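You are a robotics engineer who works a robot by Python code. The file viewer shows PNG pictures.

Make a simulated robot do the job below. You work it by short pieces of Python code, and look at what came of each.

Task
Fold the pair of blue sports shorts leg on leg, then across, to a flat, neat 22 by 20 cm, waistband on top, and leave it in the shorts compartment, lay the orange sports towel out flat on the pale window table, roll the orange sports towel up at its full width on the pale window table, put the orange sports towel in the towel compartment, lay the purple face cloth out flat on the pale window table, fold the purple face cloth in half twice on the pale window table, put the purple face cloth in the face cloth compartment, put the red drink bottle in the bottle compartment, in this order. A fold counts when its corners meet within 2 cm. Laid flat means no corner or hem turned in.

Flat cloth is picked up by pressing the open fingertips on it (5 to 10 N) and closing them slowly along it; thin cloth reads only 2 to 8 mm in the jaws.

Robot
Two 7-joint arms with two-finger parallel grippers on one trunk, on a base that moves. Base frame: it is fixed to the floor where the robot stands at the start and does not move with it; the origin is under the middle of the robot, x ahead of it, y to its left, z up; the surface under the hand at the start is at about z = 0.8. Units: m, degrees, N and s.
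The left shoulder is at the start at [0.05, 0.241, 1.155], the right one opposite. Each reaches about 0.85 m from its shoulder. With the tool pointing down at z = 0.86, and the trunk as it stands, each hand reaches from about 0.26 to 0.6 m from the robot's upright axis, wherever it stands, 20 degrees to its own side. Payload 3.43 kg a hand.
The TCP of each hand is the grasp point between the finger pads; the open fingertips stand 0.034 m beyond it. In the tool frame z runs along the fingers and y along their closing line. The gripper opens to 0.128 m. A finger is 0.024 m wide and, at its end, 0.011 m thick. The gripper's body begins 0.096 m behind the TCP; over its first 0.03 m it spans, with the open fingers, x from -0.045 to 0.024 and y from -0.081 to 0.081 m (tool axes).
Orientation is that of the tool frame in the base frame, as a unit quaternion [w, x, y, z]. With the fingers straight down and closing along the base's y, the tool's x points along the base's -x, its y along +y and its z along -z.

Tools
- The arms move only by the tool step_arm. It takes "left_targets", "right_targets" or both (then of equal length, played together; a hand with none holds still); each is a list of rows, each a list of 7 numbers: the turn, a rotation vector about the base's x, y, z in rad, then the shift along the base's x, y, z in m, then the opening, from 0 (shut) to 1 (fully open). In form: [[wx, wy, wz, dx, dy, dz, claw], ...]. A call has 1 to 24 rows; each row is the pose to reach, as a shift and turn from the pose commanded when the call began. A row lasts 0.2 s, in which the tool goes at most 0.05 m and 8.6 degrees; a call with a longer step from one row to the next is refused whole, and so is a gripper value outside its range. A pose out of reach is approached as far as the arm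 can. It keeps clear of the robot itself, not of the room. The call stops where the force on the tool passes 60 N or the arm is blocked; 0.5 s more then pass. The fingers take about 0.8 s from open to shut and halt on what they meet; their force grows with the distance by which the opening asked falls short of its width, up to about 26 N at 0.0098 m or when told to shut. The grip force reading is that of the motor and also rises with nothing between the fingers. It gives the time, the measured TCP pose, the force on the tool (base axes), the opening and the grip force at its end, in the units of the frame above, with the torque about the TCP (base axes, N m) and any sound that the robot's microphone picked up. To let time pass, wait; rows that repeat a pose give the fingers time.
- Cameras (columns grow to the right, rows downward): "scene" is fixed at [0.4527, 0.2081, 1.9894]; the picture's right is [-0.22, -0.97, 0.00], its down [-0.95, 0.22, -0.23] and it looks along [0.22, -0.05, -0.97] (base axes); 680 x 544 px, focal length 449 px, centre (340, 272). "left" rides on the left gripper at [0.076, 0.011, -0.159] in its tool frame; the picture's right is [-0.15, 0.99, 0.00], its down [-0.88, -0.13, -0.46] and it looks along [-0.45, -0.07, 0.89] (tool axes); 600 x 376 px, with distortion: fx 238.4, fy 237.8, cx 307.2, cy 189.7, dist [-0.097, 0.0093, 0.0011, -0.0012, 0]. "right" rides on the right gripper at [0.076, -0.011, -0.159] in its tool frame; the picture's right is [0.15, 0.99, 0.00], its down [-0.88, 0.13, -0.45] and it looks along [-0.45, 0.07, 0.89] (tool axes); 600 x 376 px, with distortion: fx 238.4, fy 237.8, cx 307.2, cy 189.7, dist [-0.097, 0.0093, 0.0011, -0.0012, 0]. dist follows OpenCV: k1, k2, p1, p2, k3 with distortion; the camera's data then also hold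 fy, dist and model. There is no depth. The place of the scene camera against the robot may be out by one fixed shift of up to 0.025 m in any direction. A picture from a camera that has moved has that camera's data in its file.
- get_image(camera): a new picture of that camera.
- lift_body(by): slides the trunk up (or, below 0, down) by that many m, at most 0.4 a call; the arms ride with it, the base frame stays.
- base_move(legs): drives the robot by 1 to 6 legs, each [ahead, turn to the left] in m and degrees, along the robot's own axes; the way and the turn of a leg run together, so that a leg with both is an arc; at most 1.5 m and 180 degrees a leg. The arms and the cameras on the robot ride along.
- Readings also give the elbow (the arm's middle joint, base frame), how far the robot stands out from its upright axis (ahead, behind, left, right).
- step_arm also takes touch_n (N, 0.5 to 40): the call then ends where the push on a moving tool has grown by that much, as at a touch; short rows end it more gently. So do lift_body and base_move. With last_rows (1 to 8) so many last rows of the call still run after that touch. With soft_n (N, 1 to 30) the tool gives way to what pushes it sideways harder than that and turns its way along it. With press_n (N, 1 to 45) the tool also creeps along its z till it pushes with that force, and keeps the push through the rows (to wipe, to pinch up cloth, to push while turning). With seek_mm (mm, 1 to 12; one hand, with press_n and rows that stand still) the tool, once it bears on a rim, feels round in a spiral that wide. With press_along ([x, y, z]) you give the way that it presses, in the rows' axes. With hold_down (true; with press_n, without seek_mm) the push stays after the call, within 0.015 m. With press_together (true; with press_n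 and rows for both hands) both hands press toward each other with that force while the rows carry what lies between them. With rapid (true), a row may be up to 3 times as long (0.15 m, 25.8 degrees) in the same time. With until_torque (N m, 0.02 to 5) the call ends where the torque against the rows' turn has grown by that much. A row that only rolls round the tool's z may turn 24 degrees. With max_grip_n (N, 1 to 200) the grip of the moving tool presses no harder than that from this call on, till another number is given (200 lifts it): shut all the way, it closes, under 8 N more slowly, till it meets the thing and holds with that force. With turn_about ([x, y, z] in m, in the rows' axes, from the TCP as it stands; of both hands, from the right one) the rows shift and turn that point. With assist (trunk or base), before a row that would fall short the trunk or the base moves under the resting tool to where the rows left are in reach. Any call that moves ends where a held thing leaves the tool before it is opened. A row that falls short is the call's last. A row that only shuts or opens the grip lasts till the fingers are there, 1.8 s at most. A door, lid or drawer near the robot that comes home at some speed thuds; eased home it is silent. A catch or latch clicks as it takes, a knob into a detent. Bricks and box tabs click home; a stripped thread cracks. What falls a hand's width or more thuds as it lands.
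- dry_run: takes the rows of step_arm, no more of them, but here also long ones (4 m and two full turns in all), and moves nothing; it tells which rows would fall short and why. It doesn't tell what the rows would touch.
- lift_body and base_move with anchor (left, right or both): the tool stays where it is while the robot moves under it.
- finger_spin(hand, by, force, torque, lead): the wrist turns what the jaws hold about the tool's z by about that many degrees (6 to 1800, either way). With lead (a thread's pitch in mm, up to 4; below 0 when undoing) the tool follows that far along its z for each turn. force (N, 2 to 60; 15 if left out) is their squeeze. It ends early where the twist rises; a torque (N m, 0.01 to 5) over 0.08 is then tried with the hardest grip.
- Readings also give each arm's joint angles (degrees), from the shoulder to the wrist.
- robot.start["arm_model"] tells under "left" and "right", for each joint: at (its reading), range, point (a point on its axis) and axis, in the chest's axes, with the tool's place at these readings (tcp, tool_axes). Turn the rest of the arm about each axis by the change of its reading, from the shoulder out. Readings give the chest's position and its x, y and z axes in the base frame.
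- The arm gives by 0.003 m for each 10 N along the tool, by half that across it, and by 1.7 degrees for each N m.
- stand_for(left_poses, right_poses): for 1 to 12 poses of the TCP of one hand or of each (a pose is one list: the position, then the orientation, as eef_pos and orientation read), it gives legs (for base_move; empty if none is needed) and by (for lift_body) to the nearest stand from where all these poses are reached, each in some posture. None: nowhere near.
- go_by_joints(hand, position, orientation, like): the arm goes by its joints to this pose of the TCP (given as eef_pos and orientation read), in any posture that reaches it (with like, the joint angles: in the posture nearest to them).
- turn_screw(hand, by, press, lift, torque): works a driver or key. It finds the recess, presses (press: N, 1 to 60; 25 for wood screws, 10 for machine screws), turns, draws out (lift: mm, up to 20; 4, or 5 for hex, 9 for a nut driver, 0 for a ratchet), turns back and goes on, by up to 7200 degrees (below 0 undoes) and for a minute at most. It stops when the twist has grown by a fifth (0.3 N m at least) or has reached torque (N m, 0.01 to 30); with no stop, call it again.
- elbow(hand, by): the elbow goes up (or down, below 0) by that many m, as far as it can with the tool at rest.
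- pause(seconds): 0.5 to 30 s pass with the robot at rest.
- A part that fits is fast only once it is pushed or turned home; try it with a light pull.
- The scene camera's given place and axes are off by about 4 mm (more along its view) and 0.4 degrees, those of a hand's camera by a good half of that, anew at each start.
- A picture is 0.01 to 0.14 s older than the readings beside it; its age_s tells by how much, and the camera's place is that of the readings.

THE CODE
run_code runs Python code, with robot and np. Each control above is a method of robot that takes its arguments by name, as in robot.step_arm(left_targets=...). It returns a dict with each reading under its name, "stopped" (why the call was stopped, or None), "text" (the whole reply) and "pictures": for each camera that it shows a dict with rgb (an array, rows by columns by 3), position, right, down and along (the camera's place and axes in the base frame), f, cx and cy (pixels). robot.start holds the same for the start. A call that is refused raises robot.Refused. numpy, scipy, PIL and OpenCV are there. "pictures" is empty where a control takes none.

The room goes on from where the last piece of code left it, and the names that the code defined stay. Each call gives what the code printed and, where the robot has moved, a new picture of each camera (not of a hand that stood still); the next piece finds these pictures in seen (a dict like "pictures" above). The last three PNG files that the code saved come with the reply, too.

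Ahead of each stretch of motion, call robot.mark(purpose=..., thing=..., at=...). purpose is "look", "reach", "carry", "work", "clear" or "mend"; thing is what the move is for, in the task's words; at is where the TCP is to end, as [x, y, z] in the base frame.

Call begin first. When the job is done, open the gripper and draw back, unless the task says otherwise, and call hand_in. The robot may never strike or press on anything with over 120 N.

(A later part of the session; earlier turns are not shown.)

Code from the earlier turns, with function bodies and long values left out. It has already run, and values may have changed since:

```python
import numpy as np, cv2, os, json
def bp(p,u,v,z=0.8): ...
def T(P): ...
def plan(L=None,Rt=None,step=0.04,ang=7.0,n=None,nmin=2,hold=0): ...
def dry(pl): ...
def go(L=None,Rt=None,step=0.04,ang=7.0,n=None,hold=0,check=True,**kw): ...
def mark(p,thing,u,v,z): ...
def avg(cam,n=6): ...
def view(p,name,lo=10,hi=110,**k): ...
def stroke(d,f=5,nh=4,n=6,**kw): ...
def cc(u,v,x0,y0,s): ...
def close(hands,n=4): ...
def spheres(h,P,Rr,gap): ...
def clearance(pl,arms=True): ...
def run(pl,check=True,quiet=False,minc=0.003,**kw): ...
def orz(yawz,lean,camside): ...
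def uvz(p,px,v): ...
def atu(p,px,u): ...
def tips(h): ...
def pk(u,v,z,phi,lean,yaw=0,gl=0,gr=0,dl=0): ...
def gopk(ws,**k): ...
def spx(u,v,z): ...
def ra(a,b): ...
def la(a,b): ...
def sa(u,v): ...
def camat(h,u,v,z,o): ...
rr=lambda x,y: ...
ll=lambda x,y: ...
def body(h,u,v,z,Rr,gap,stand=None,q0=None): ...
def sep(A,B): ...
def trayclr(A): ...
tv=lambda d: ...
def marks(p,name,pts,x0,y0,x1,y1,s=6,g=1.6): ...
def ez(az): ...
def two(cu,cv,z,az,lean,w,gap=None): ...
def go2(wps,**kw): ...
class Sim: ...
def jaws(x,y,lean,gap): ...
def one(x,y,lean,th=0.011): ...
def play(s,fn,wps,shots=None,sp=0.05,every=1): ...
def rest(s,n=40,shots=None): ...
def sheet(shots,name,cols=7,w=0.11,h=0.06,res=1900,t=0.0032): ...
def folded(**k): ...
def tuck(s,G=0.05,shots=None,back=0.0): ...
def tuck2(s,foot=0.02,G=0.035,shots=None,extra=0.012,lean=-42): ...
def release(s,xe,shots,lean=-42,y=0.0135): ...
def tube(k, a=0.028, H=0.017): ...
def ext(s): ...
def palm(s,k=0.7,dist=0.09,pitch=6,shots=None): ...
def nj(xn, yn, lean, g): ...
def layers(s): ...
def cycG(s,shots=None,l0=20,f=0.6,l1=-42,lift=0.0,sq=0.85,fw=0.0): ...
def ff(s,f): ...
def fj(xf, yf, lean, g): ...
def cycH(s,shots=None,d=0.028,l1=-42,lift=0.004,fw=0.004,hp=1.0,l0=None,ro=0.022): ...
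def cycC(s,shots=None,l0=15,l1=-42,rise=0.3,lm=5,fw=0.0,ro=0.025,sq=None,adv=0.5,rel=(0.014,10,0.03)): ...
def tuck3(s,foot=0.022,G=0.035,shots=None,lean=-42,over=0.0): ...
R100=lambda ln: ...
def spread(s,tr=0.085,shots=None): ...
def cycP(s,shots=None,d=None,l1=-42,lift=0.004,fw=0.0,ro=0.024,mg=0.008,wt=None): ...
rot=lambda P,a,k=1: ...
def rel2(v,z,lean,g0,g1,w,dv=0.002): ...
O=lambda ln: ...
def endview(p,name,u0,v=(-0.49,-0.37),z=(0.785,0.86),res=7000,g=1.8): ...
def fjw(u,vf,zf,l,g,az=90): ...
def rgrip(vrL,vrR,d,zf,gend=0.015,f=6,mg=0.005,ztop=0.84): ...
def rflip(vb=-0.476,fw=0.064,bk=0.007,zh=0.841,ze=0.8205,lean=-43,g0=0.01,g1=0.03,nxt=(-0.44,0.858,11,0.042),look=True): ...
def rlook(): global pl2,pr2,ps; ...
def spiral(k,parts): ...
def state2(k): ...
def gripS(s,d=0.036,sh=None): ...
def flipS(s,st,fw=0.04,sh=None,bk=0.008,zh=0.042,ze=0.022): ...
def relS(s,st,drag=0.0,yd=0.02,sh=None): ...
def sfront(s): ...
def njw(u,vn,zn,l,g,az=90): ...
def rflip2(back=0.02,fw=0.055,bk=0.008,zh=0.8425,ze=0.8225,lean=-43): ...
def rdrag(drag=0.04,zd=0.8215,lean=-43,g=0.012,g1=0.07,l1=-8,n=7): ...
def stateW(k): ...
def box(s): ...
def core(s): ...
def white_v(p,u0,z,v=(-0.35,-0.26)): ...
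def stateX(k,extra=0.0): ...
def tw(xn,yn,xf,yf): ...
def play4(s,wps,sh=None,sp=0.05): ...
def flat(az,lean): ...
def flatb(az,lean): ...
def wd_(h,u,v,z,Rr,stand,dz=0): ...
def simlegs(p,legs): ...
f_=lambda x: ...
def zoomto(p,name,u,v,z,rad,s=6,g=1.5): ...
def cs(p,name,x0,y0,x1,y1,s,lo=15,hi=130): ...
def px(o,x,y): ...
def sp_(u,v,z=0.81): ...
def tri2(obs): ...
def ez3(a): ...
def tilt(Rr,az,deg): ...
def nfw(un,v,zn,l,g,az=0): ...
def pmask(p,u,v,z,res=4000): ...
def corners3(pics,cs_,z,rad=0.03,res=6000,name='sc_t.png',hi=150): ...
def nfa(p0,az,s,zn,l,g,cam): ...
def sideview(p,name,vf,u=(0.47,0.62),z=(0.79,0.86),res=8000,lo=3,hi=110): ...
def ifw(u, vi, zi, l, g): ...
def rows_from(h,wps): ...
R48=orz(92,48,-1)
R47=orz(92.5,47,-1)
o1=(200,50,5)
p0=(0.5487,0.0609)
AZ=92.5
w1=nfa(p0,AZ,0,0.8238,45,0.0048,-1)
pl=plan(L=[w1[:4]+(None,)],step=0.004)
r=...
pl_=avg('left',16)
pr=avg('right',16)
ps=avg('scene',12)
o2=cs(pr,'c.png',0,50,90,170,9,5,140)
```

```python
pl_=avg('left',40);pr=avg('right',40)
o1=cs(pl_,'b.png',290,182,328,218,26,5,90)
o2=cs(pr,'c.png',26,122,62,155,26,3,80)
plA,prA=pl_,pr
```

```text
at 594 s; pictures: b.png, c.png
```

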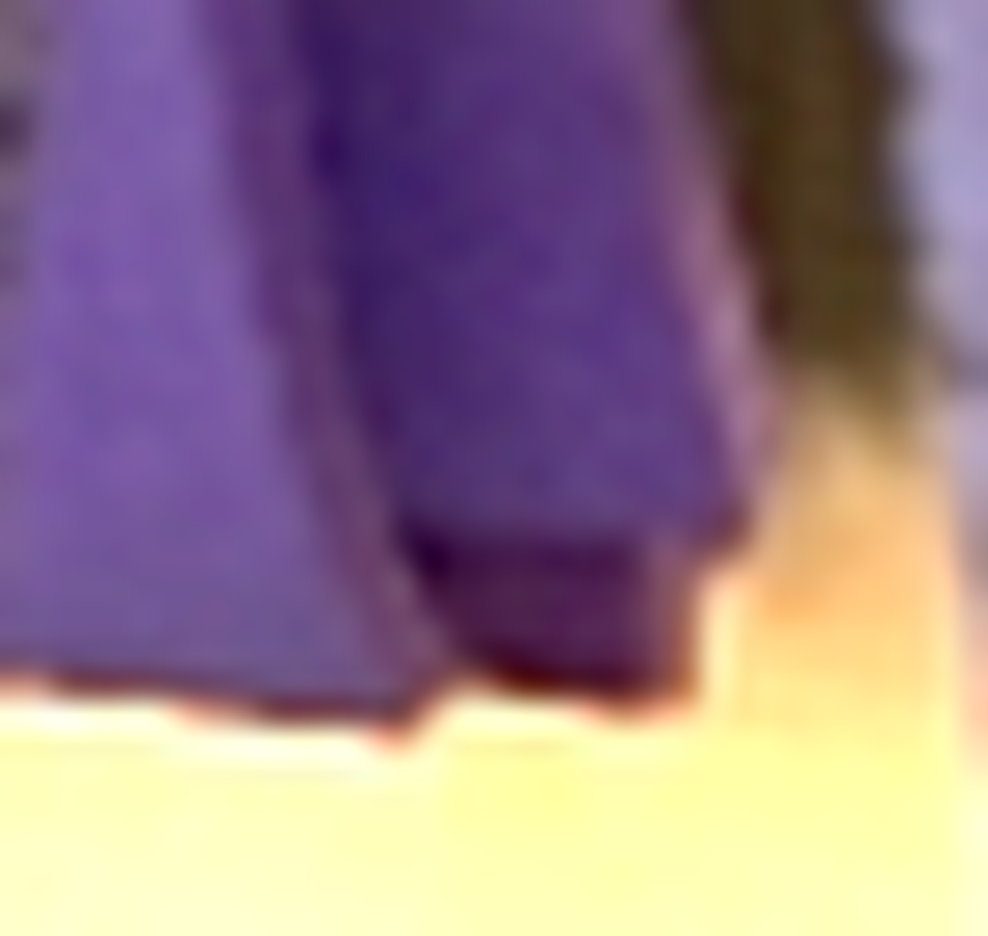

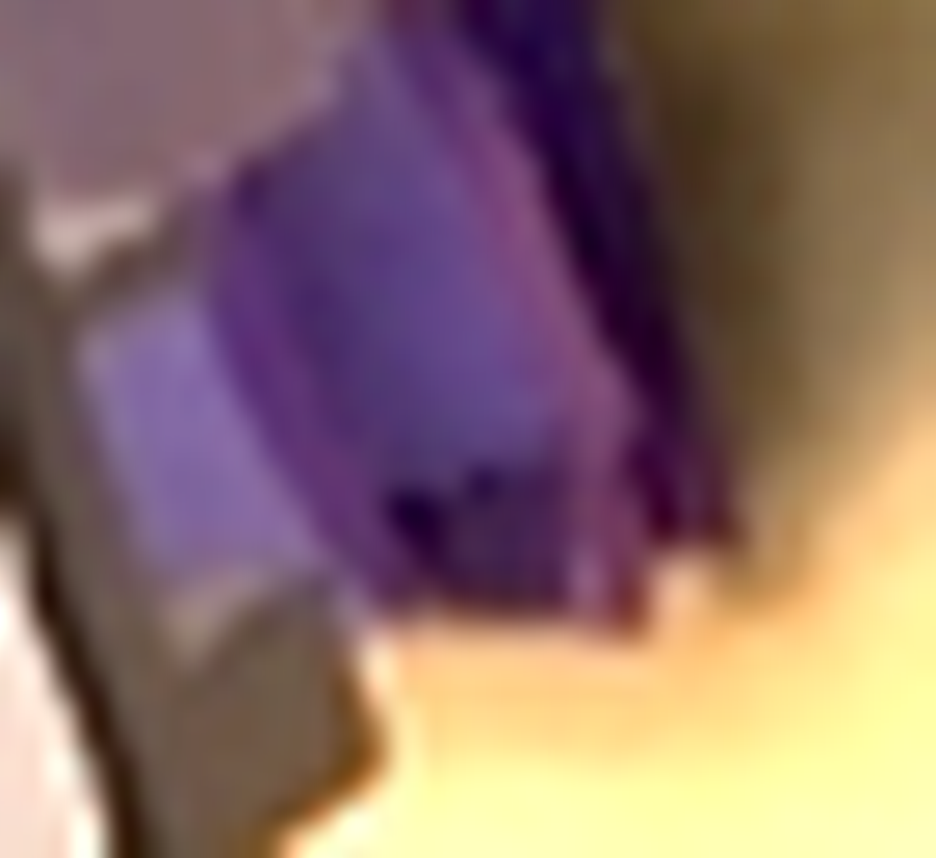

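```python
C={}
C['L4']=tri2([(pl_,px(o1,400,730)),(pr,px(o2,365,615))])
C['L3']=tri2([(pl_,px(o1,740,535)),(pr,px(o2,570,460))])
C['L2']=tri2([(pl_,px(o1,660,705)),(pr,px(o2,580,625))])
for k_,v_ in C.items(): print(k_,v_)
print('L1',T(bp(pr,*px(o2,735,545),0.8005)).round(4))
for z in (0.818,0.822,0.826): print('L4 z',z,T(bp(pl_,*px(o1,400,730),z)).round(4))
for z in (0.812,0.816,0.820): print('L3 z',z,T(bp(pl_,*px(o1,740,535),z)).round(4))
```

```text
L4 (array([0.4898, 0.0532, 0.8209]), [0.0003, 0.0003])
L3 (array([0.5   , 0.0383, 0.8166]), [0.0003, 0.0003])
L2 (array([0.488 , 0.0451, 0.8135]), [0.0, 0.0])
L1 [0.4889 0.0473 0.8005]
L4 z 0.818 [0.4872 0.0554 0.818 ]
L4 z 0.822 [0.4903 0.0527 0.822 ]
L4 z 0.826 [0.4934 0.0499 0.826 ]
L3 z 0.812 [0.4964 0.0412 0.812 ]
L3 z 0.816 [0.4992 0.0388 0.816 ]
L3 z 0.82 [0.5021 0.0365 0.82  ]
at 594 s; pictures: none, as the robot has not moved
```

```python
Rp=orz(92.5,11,-1)
L_=[(0.545,0.07,0.90,orz(92.5,20,-1),0.04),(0.51,0.21,0.96,orz(92.5,5,-1),0.08),(0.45,0.33,0.98,orz(92.5,0,-1),0.11)]
R_=[(0.558,-0.35,0.932,None,None),(0.55,-0.16,0.92,orz(92,6,-1),0.047),(0.541,0.056,0.862,Rp,0.047)]
pl=plan(L_,R_,step=0.04)
print(len(pl['left']),clearance(pl),dry(pl)[:200])
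mark('reach','purple face cloth',0.541,0.056,0.862)
r=run(pl)
pl_=avg('left',12);pr=avg('right',24);ps=avg('scene',16)
cs(pr,'b.png',170,50,420,260,5,5,150)
view(pr,'c.png',5,150,u=(0.46,0.64),v=(0.0,0.20),z=0.817,res=5000)
o3=zoomto(ps,'a.png',0.54,0.10,0.82,45,11)
```

```text
13 (0.15, 12, (2, 10)) every row is in reach
t=597.1 base [ 0.1214 -0.011 ] -0.4 chestz 1.1535
   left tip [0.4499 0.3301 0.9796] gap 0.1098 gf 0.1 F [-0.3  0.  -1.3] q [ 120   80 -102  126  105 -101 -130]
   right tip [0.5404 0.0568 0.8619] gap 0.0471 gf 0.0 F [-1.   0.9  1.1] q [ 101    8 -108   91  -76   63   76]
at 597 s; pictures: scene, right, left, b.png, c.png, a.png
```

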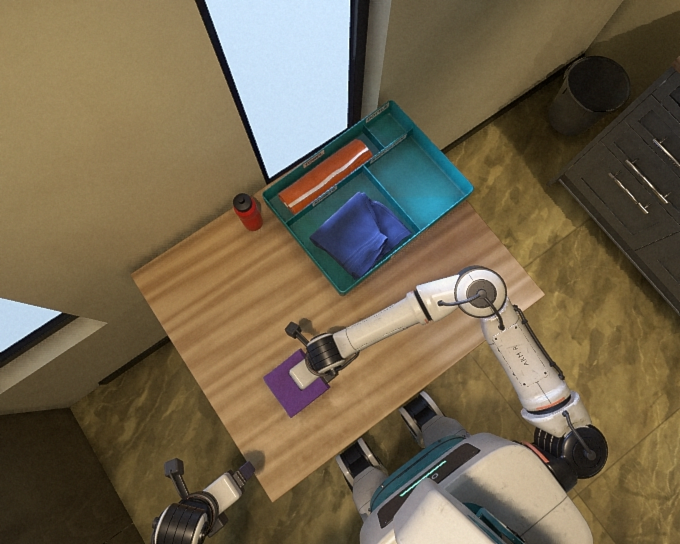

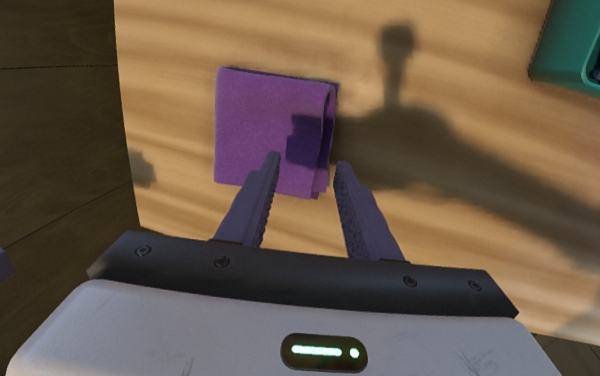

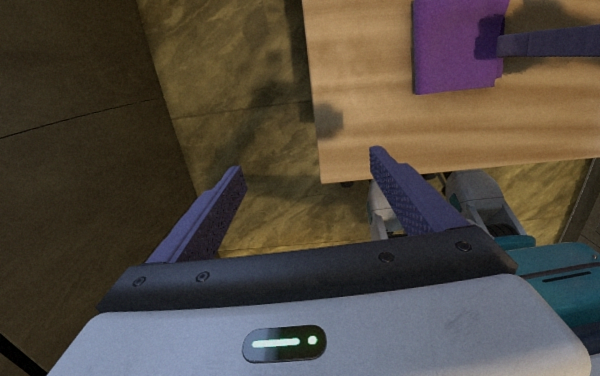

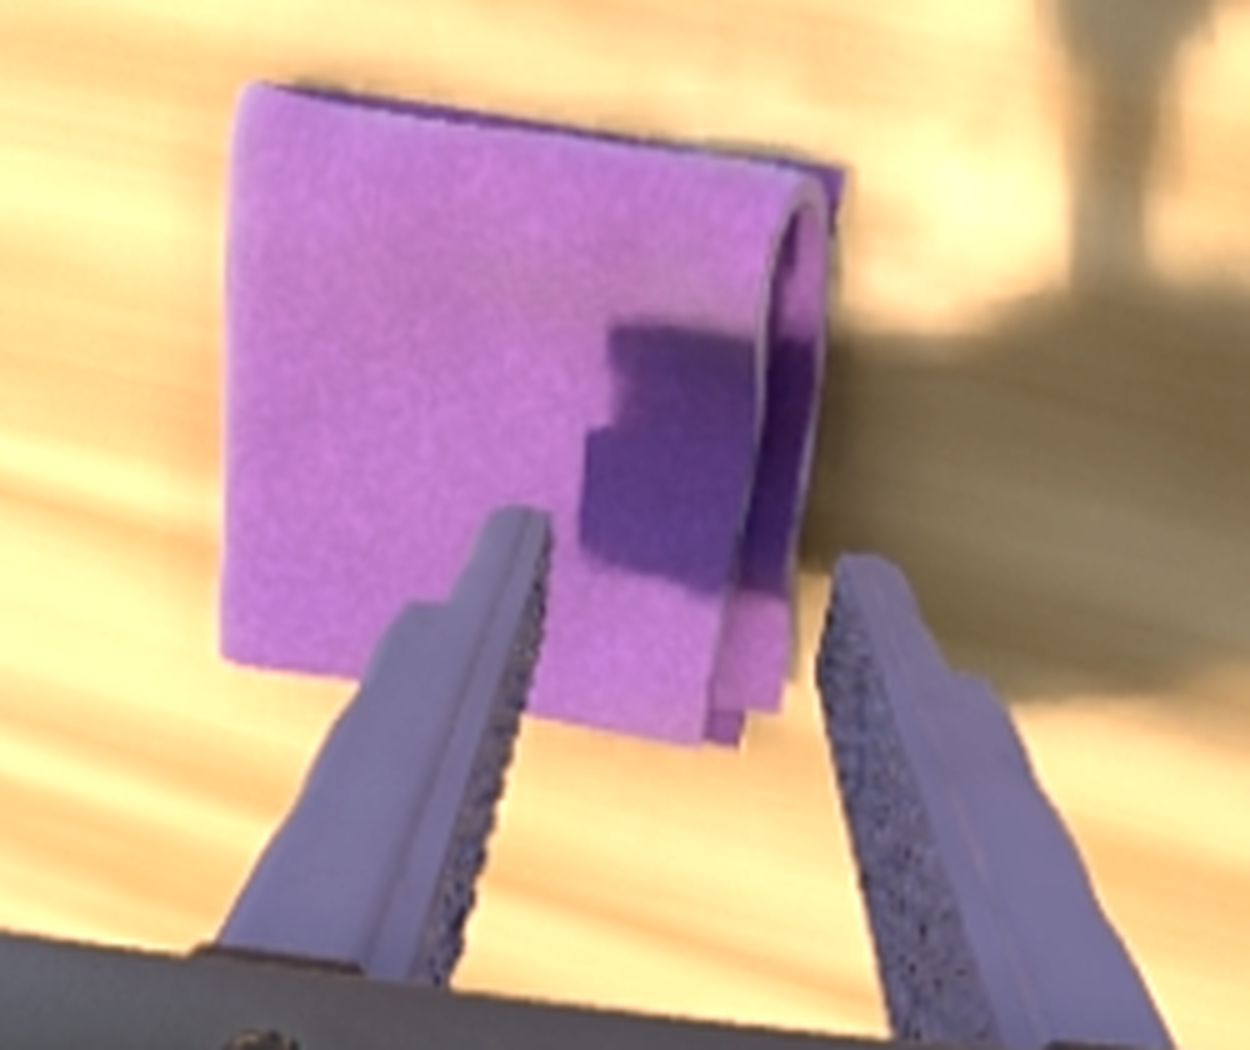

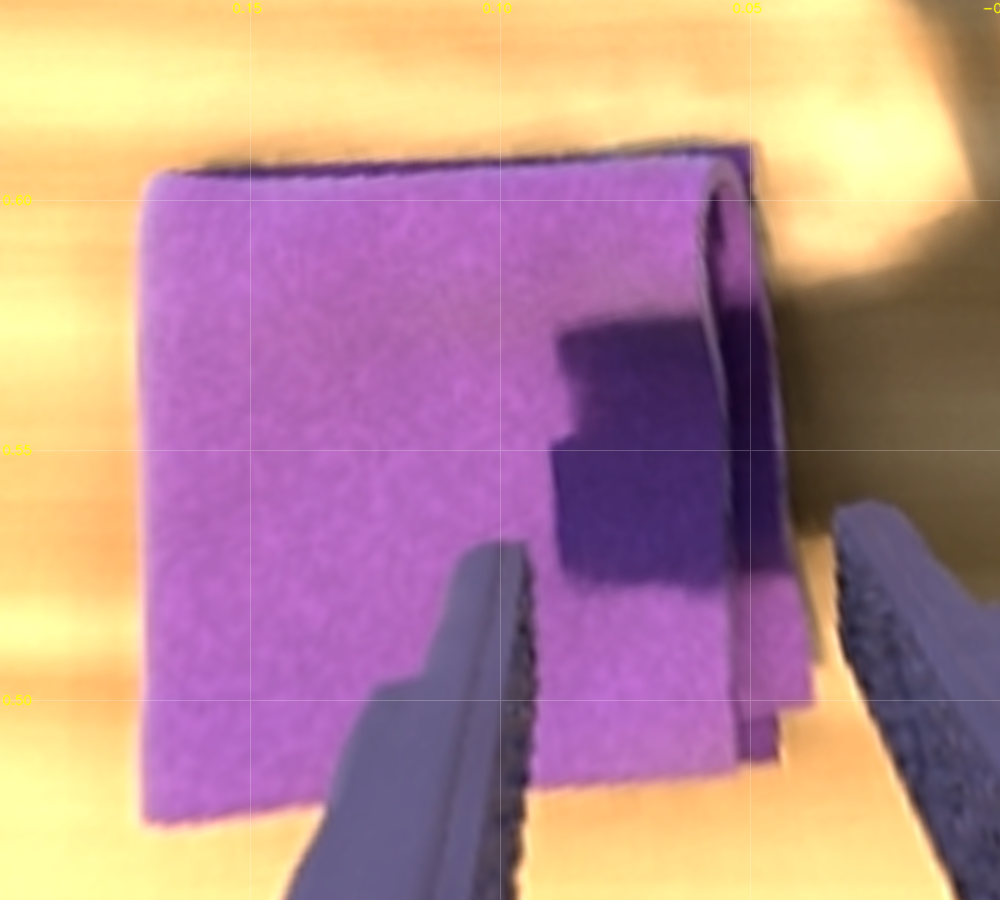

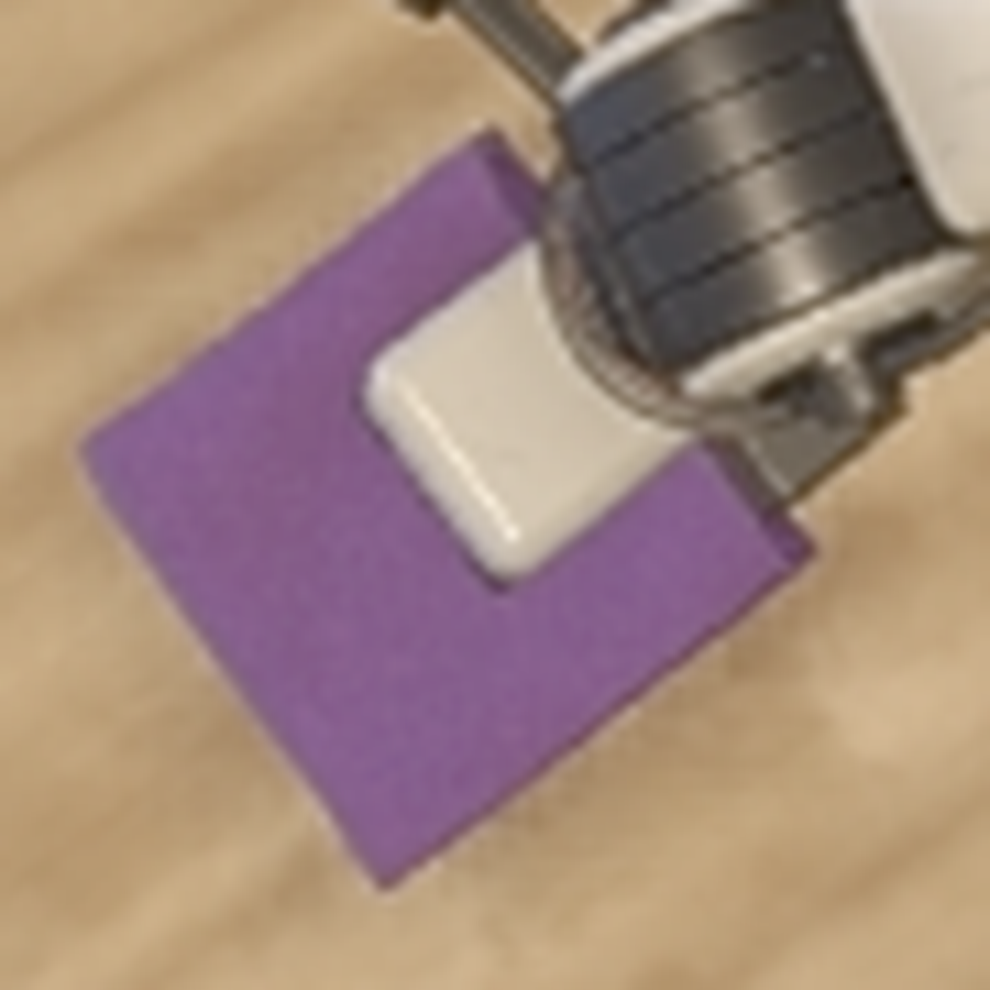

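```python
pr=avg('right',40);pl_=avg('left',40)
o2=cs(pr,'c.png',300,175,336,208,26,5,190)
o5=cs(pl_,'b.png',478,62,514,96,26,5,170)
o6=cs(plA,'a.png',290,182,328,218,26,20,190)
prB,plB=pr,pl_
```

```text
at 597 s; pictures: c.png, b.png, a.png
```

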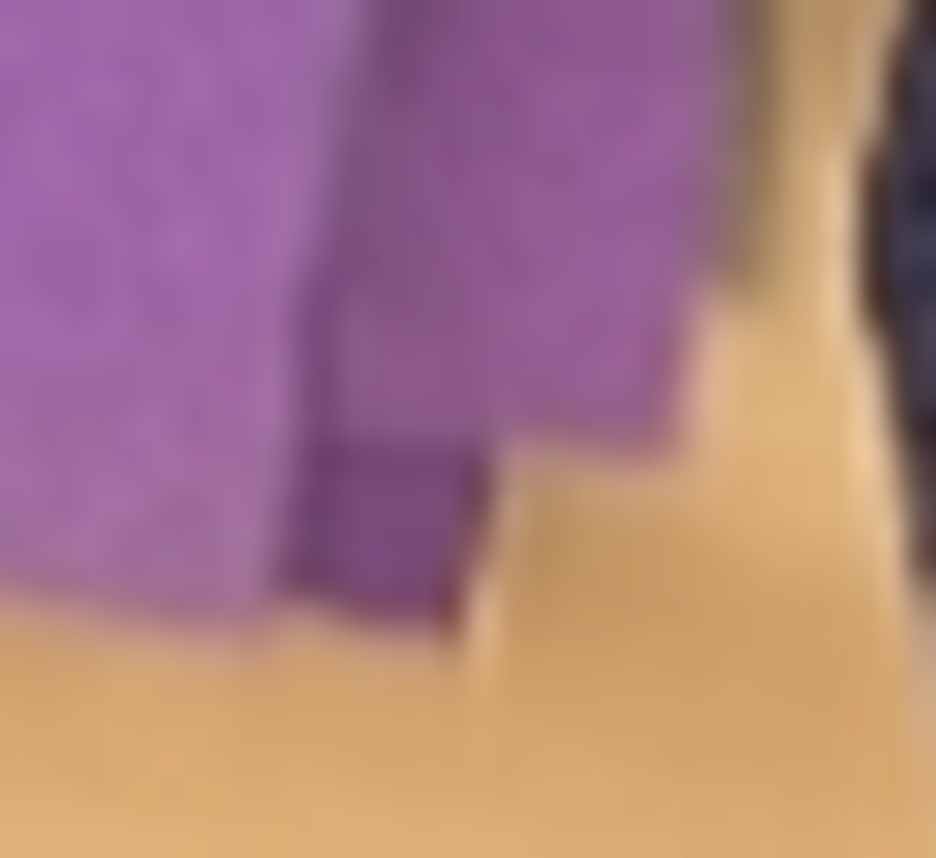

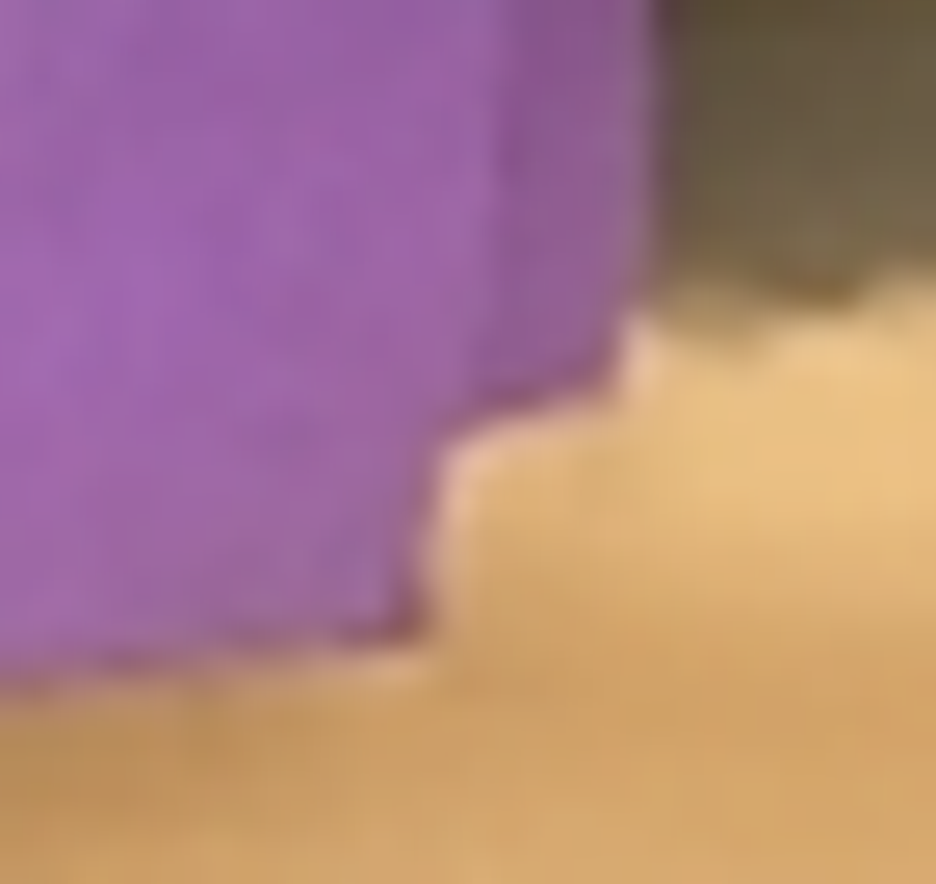

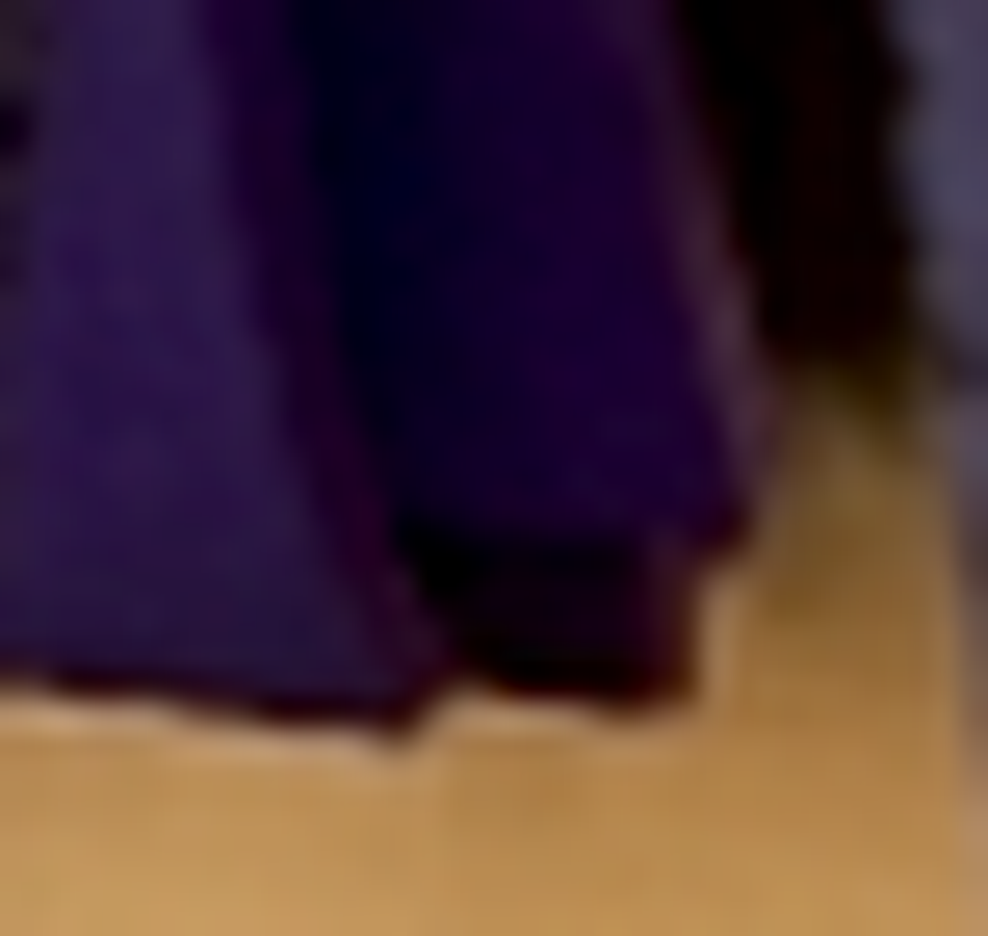

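```python
a4=tri2([(prB,px(o2,270,645)),(plB,px(o5,428,648)),(plA,px(o6,405,735))])
a3=tri2([(prB,px(o2,678,462)),(plB,px(o5,622,395)),(plA,px(o6,742,545))])
print(a4,a3)
dd=a4[0]-a3[0];print(dd,np.linalg.norm(dd[:2]),np.linalg.norm(dd))
a4b=tri2([(prB,px(o2,270,645)),(plB,px(o5,428,648))]);a3b=tri2([(prB,px(o2,678,462)),(plB,px(o5,622,395))])
dd=a4b[0]-a3b[0];print(a4b,a3b,dd,np.linalg.norm(dd[:2]),np.linalg.norm(dd))
```

```text
(array([0.4884, 0.0523, 0.8217]), [0.0007, 0.0007, 0.0013]) (array([0.4999, 0.0377, 0.8173]), [0.0011, 0.0011, 0.0003])
[-0.0115  0.0146  0.0044] 0.018585209172888 0.019098952850876403
(array([0.4878, 0.0518, 0.8216]), [0.0, 0.0]) (array([0.4998, 0.0374, 0.8166]), [0.0011, 0.0011]) [-0.012   0.0144  0.005 ] 0.018744599222175976 0.019400000000000008
at 597 s; pictures: none, as the robot has not moved
```

```python
ug,vi,zi=0.539,0.083,0.811
def lean_for(g,zi=zi): return min(20,np.degrees(np.arcsin((zi-0.8005)/(g+0.011))))
w=ifw(ug,vi,zi,lean_for(0.047),0.047);print(w[:3],lean_for(0.047))
mark('reach','purple face cloth',*w[:3])
r=go(Rt=[(w[0],w[1],0.83,w[3],None),(w[0],w[1],w[2]+0.006,w[3],None),(w[0],w[1],w[2],w[3],None)],step=0.008,hold=2)
pl_=avg('left',12);pr=avg('right',16)
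cs(pr,'b.png',170,50,420,260,5,5,150)
cs(pl_,'c.png',400,0,560,120,7,5,170)
```

```text
(0.539, np.float64(0.059888296395767524), np.float64(0.8067456896551725)) 10.430021291051274
t=599.0 base [ 0.1214 -0.011 ] -0.4 chestz 1.1535
   left tip [0.45   0.3304 0.9799] gap 0.1098 gf 0.0 F [-0.1  0.6 -1.7] q [ 120   80 -102  126  105 -101 -130]
   right tip [0.5396 0.0592 0.8081] gap 0.0471 gf 0.0 F [-2.2  0.   6.9] q [  96    6 -112   89  -81   59   78]
at 599 s; pictures: scene, right, b.png, c.png
```

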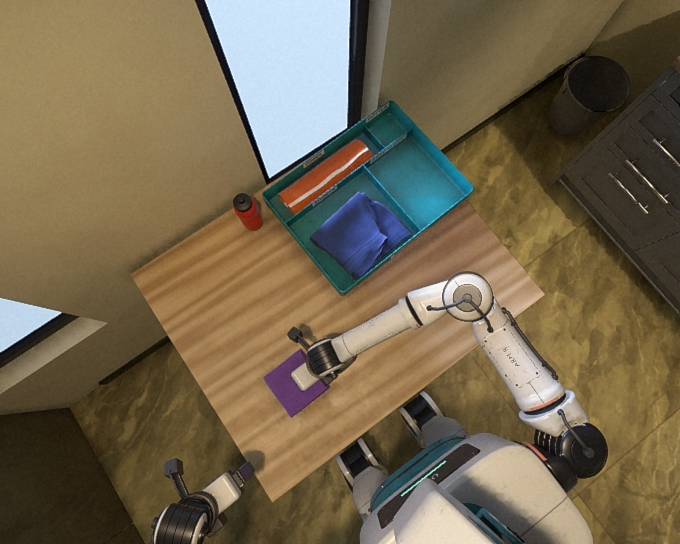

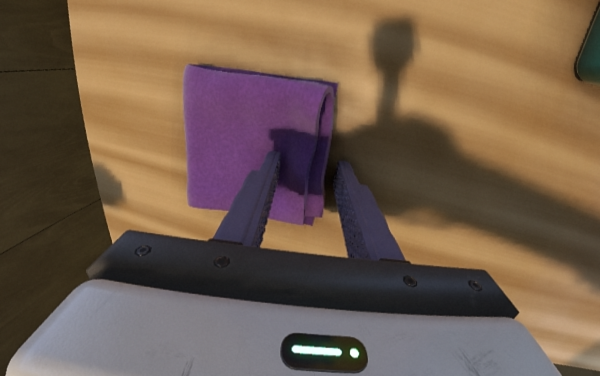

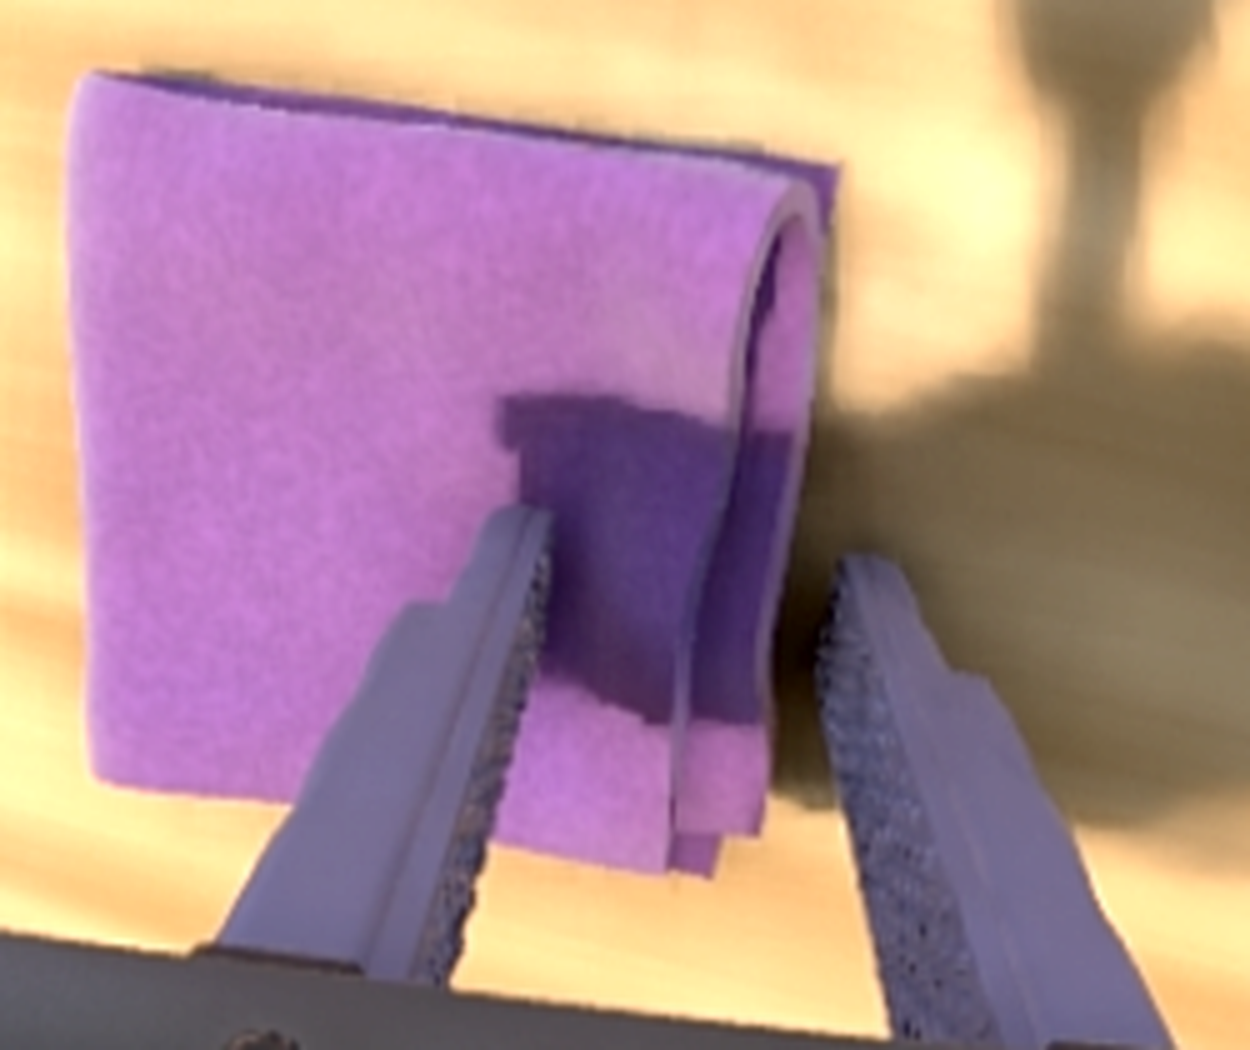

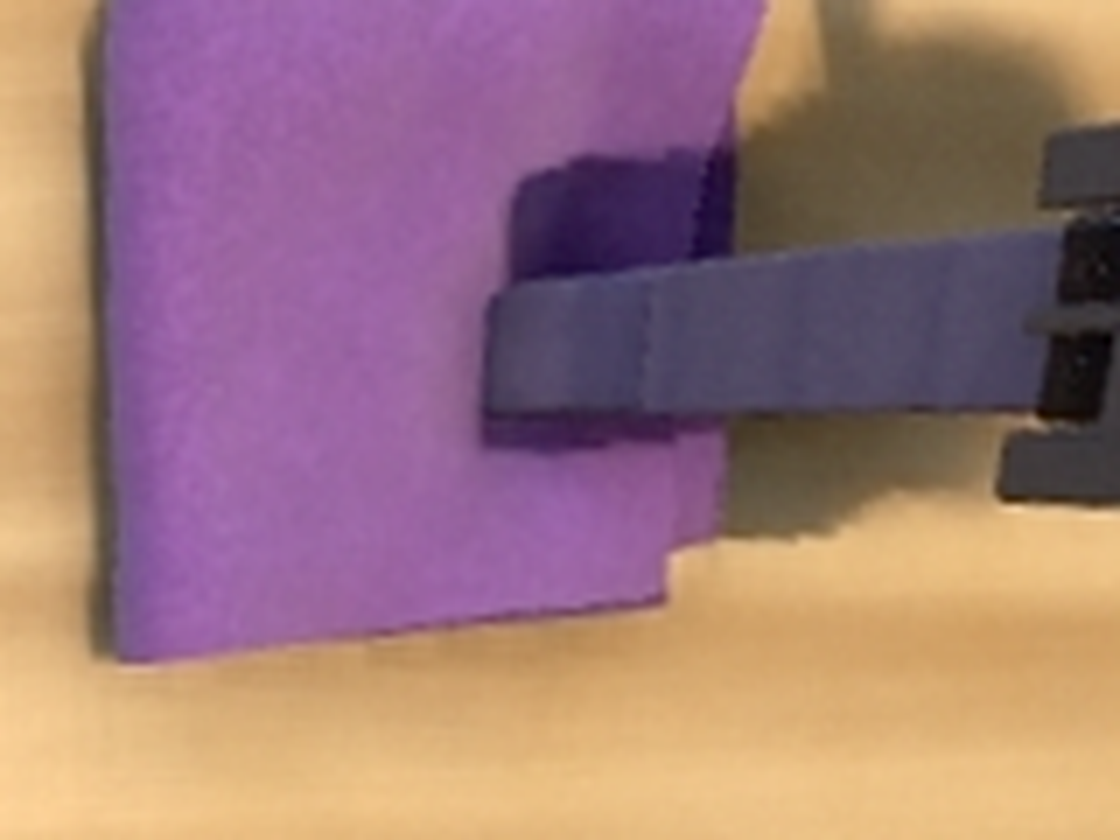

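```python
zi=0.8120
def lf(g): return min(20,np.degrees(np.arcsin((zi-0.8003)/(g+0.011))))
wps=[ifw(ug,0.0825,zi,lf(g),g) for g in (0.043,0.039,0.035,0.031,0.027)]
print([round(lf(g),1) for g in (0.043,0.039,0.035,0.031,0.027)])
r=run(rows_from('right',wps+[wps[-1]]))
pl_=avg('left',12);pr=avg('right',16)
cs(pr,'b.png',240,60,380,240,6,5,150)
cs(pl_,'c.png',400,0,560,120,7,5,170)
```

```text
[np.float64(12.5), np.float64(13.5), np.float64(14.7), np.float64(16.2), np.float64(17.9)]
t=600.5 base [ 0.1214 -0.011 ] -0.4 chestz 1.1547
   left tip [0.4499 0.3301 0.9799] gap 0.1098 gf 0.1 F [-0.5  1.1 -1.5] q [ 120   80 -102  126  105 -101 -130]
   right tip [0.5397 0.07   0.8081] gap 0.0258 gf 1.5 F [-1.5 -0.7  5.3] q [  95   10 -112   92  -81   51   76]
at 600 s; pictures: scene, right, b.png, c.png
```

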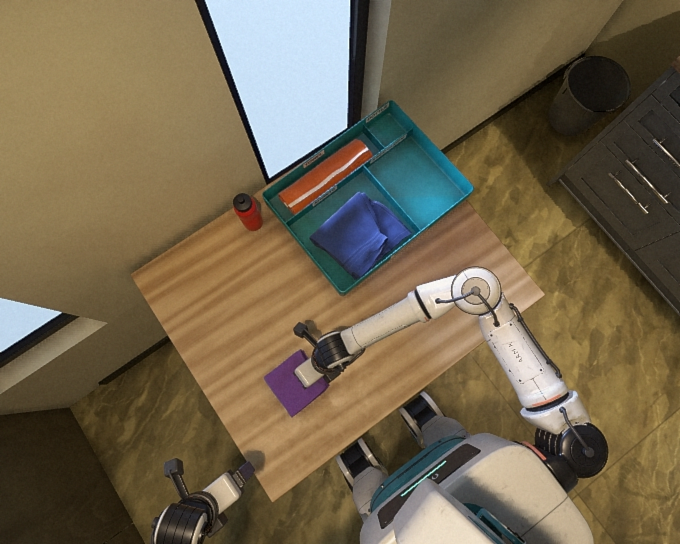

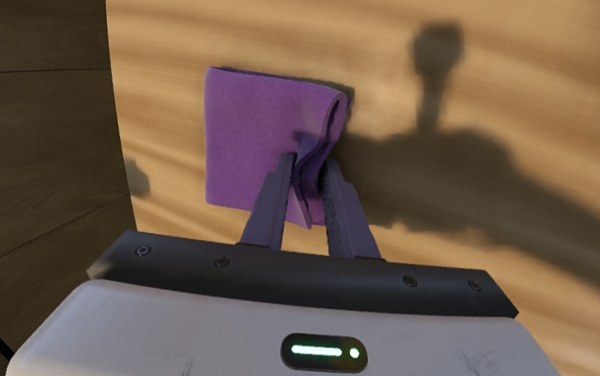

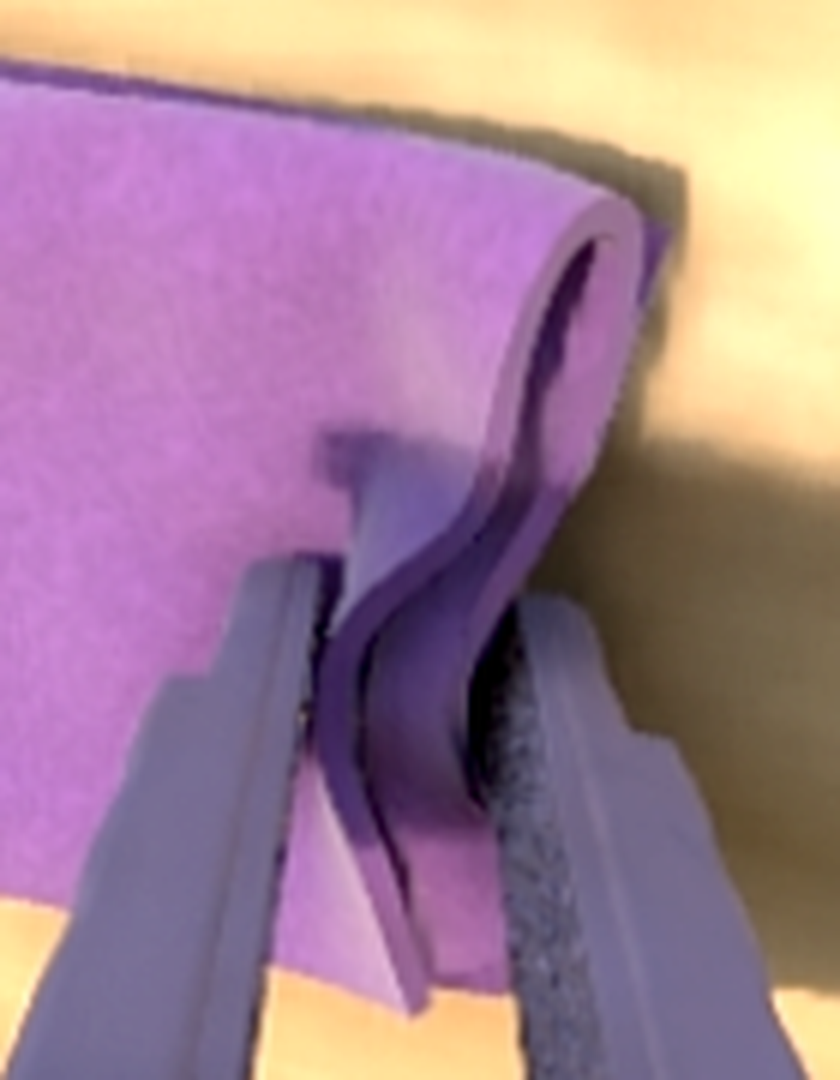

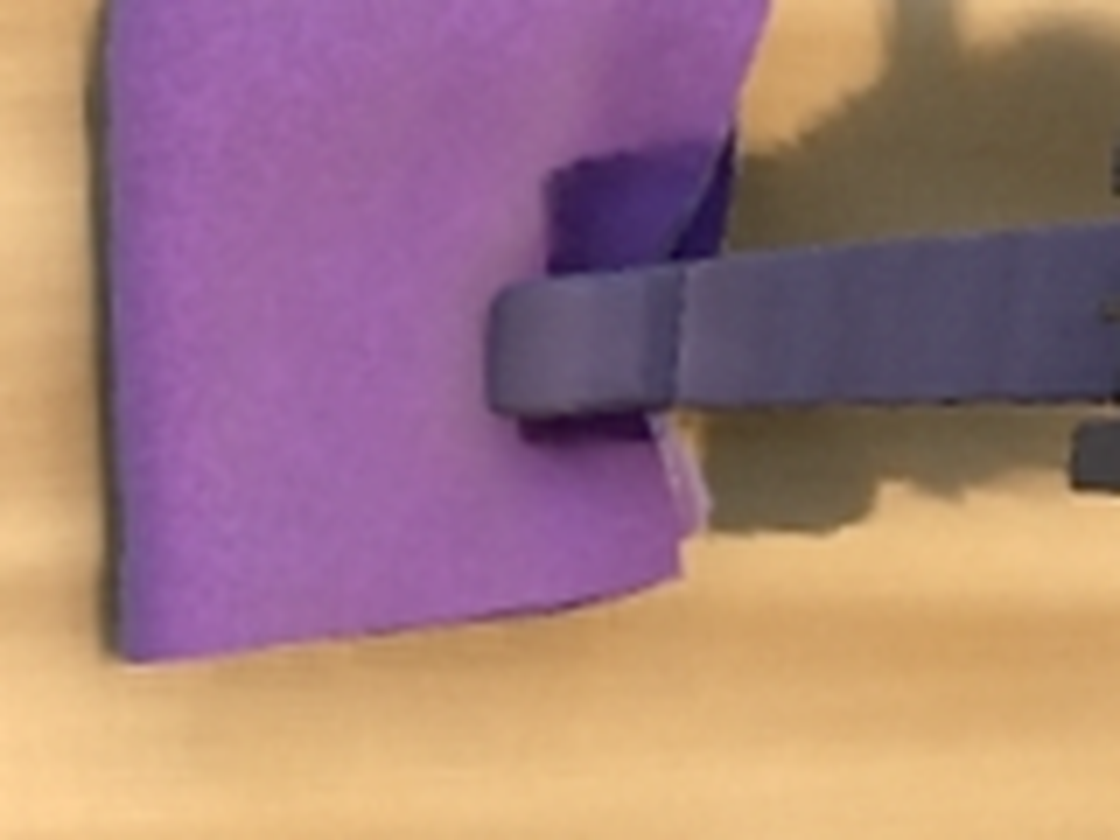

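```python
pr=avg('right',40)
cs(pr,'b.png',290,110,355,215,10,3,70)
ps=avg('scene',16);o3=zoomto(ps,'a.png',0.54,0.08,0.82,35,14)
```

```text
at 600 s; pictures: b.png, a.png
```

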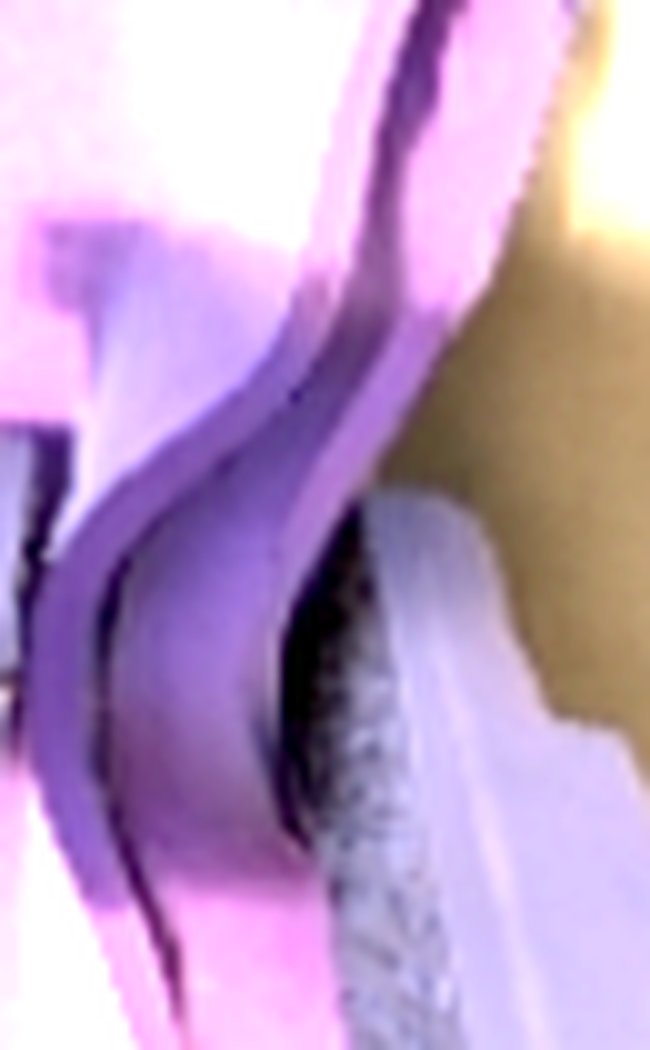

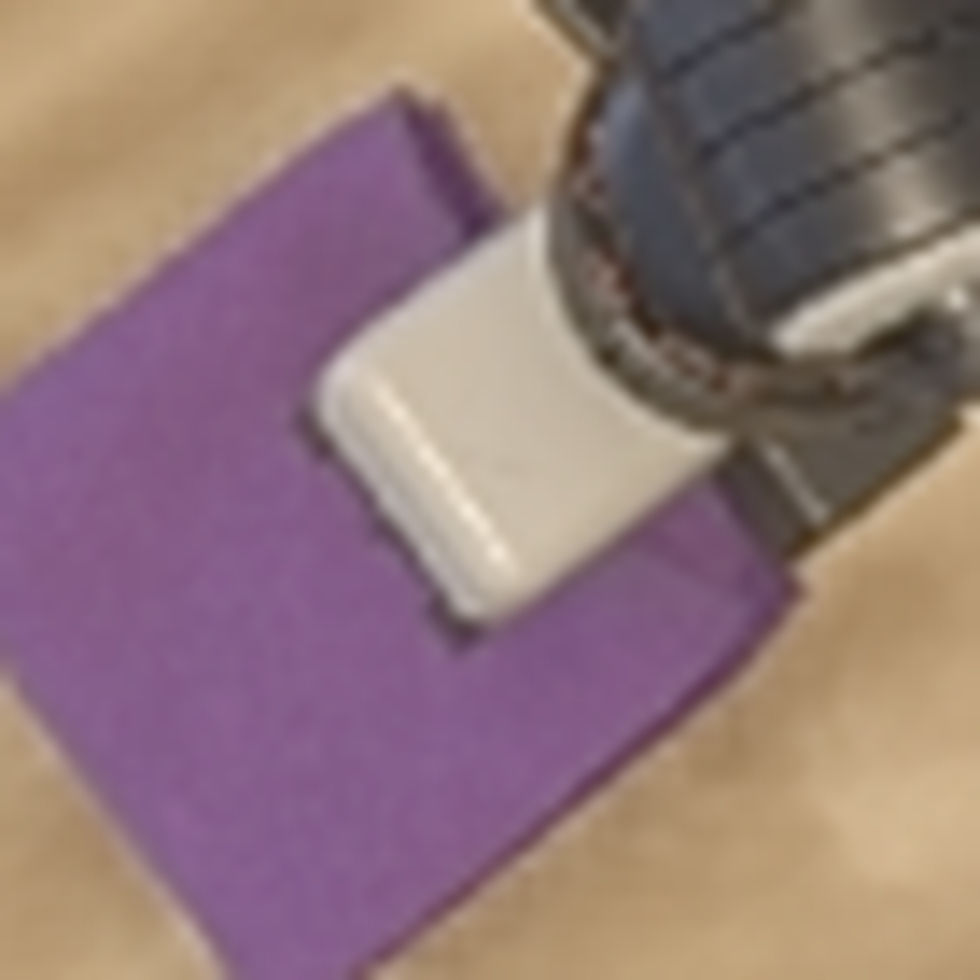

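```python
zi=0.8123
wps=[ifw(ug,0.0825,zi,19,0.022),ifw(ug,0.0825,zi,20,0.017)]
w=ifw(ug,0.0825,zi,20,0.015);w0=w[:4]+(0.0,)
r=run(rows_from('right',wps+[w0,w0,w0]))
pl_=avg('left',12);pr=avg('right',24)
cs(pr,'b.png',240,60,380,240,6,5,150)
cs(pl_,'c.png',400,0,560,120,7,5,170)
```

```text
t=602.7 base [ 0.1214 -0.011 ] -0.4 chestz 1.1547
   left tip [0.4498 0.3302 0.98  ] gap 0.1098 gf 0.0 F [-0.5  1.1 -1.5] q [ 120   80 -102  126  105 -101 -130]
   right tip [0.5384 0.0759 0.8107] gap 0.0111 gf 25.5 F [-1.3 -0.3  5.6] q [  94   11 -112   93  -82   49   76]
at 603 s; pictures: scene, right, b.png, c.png
```

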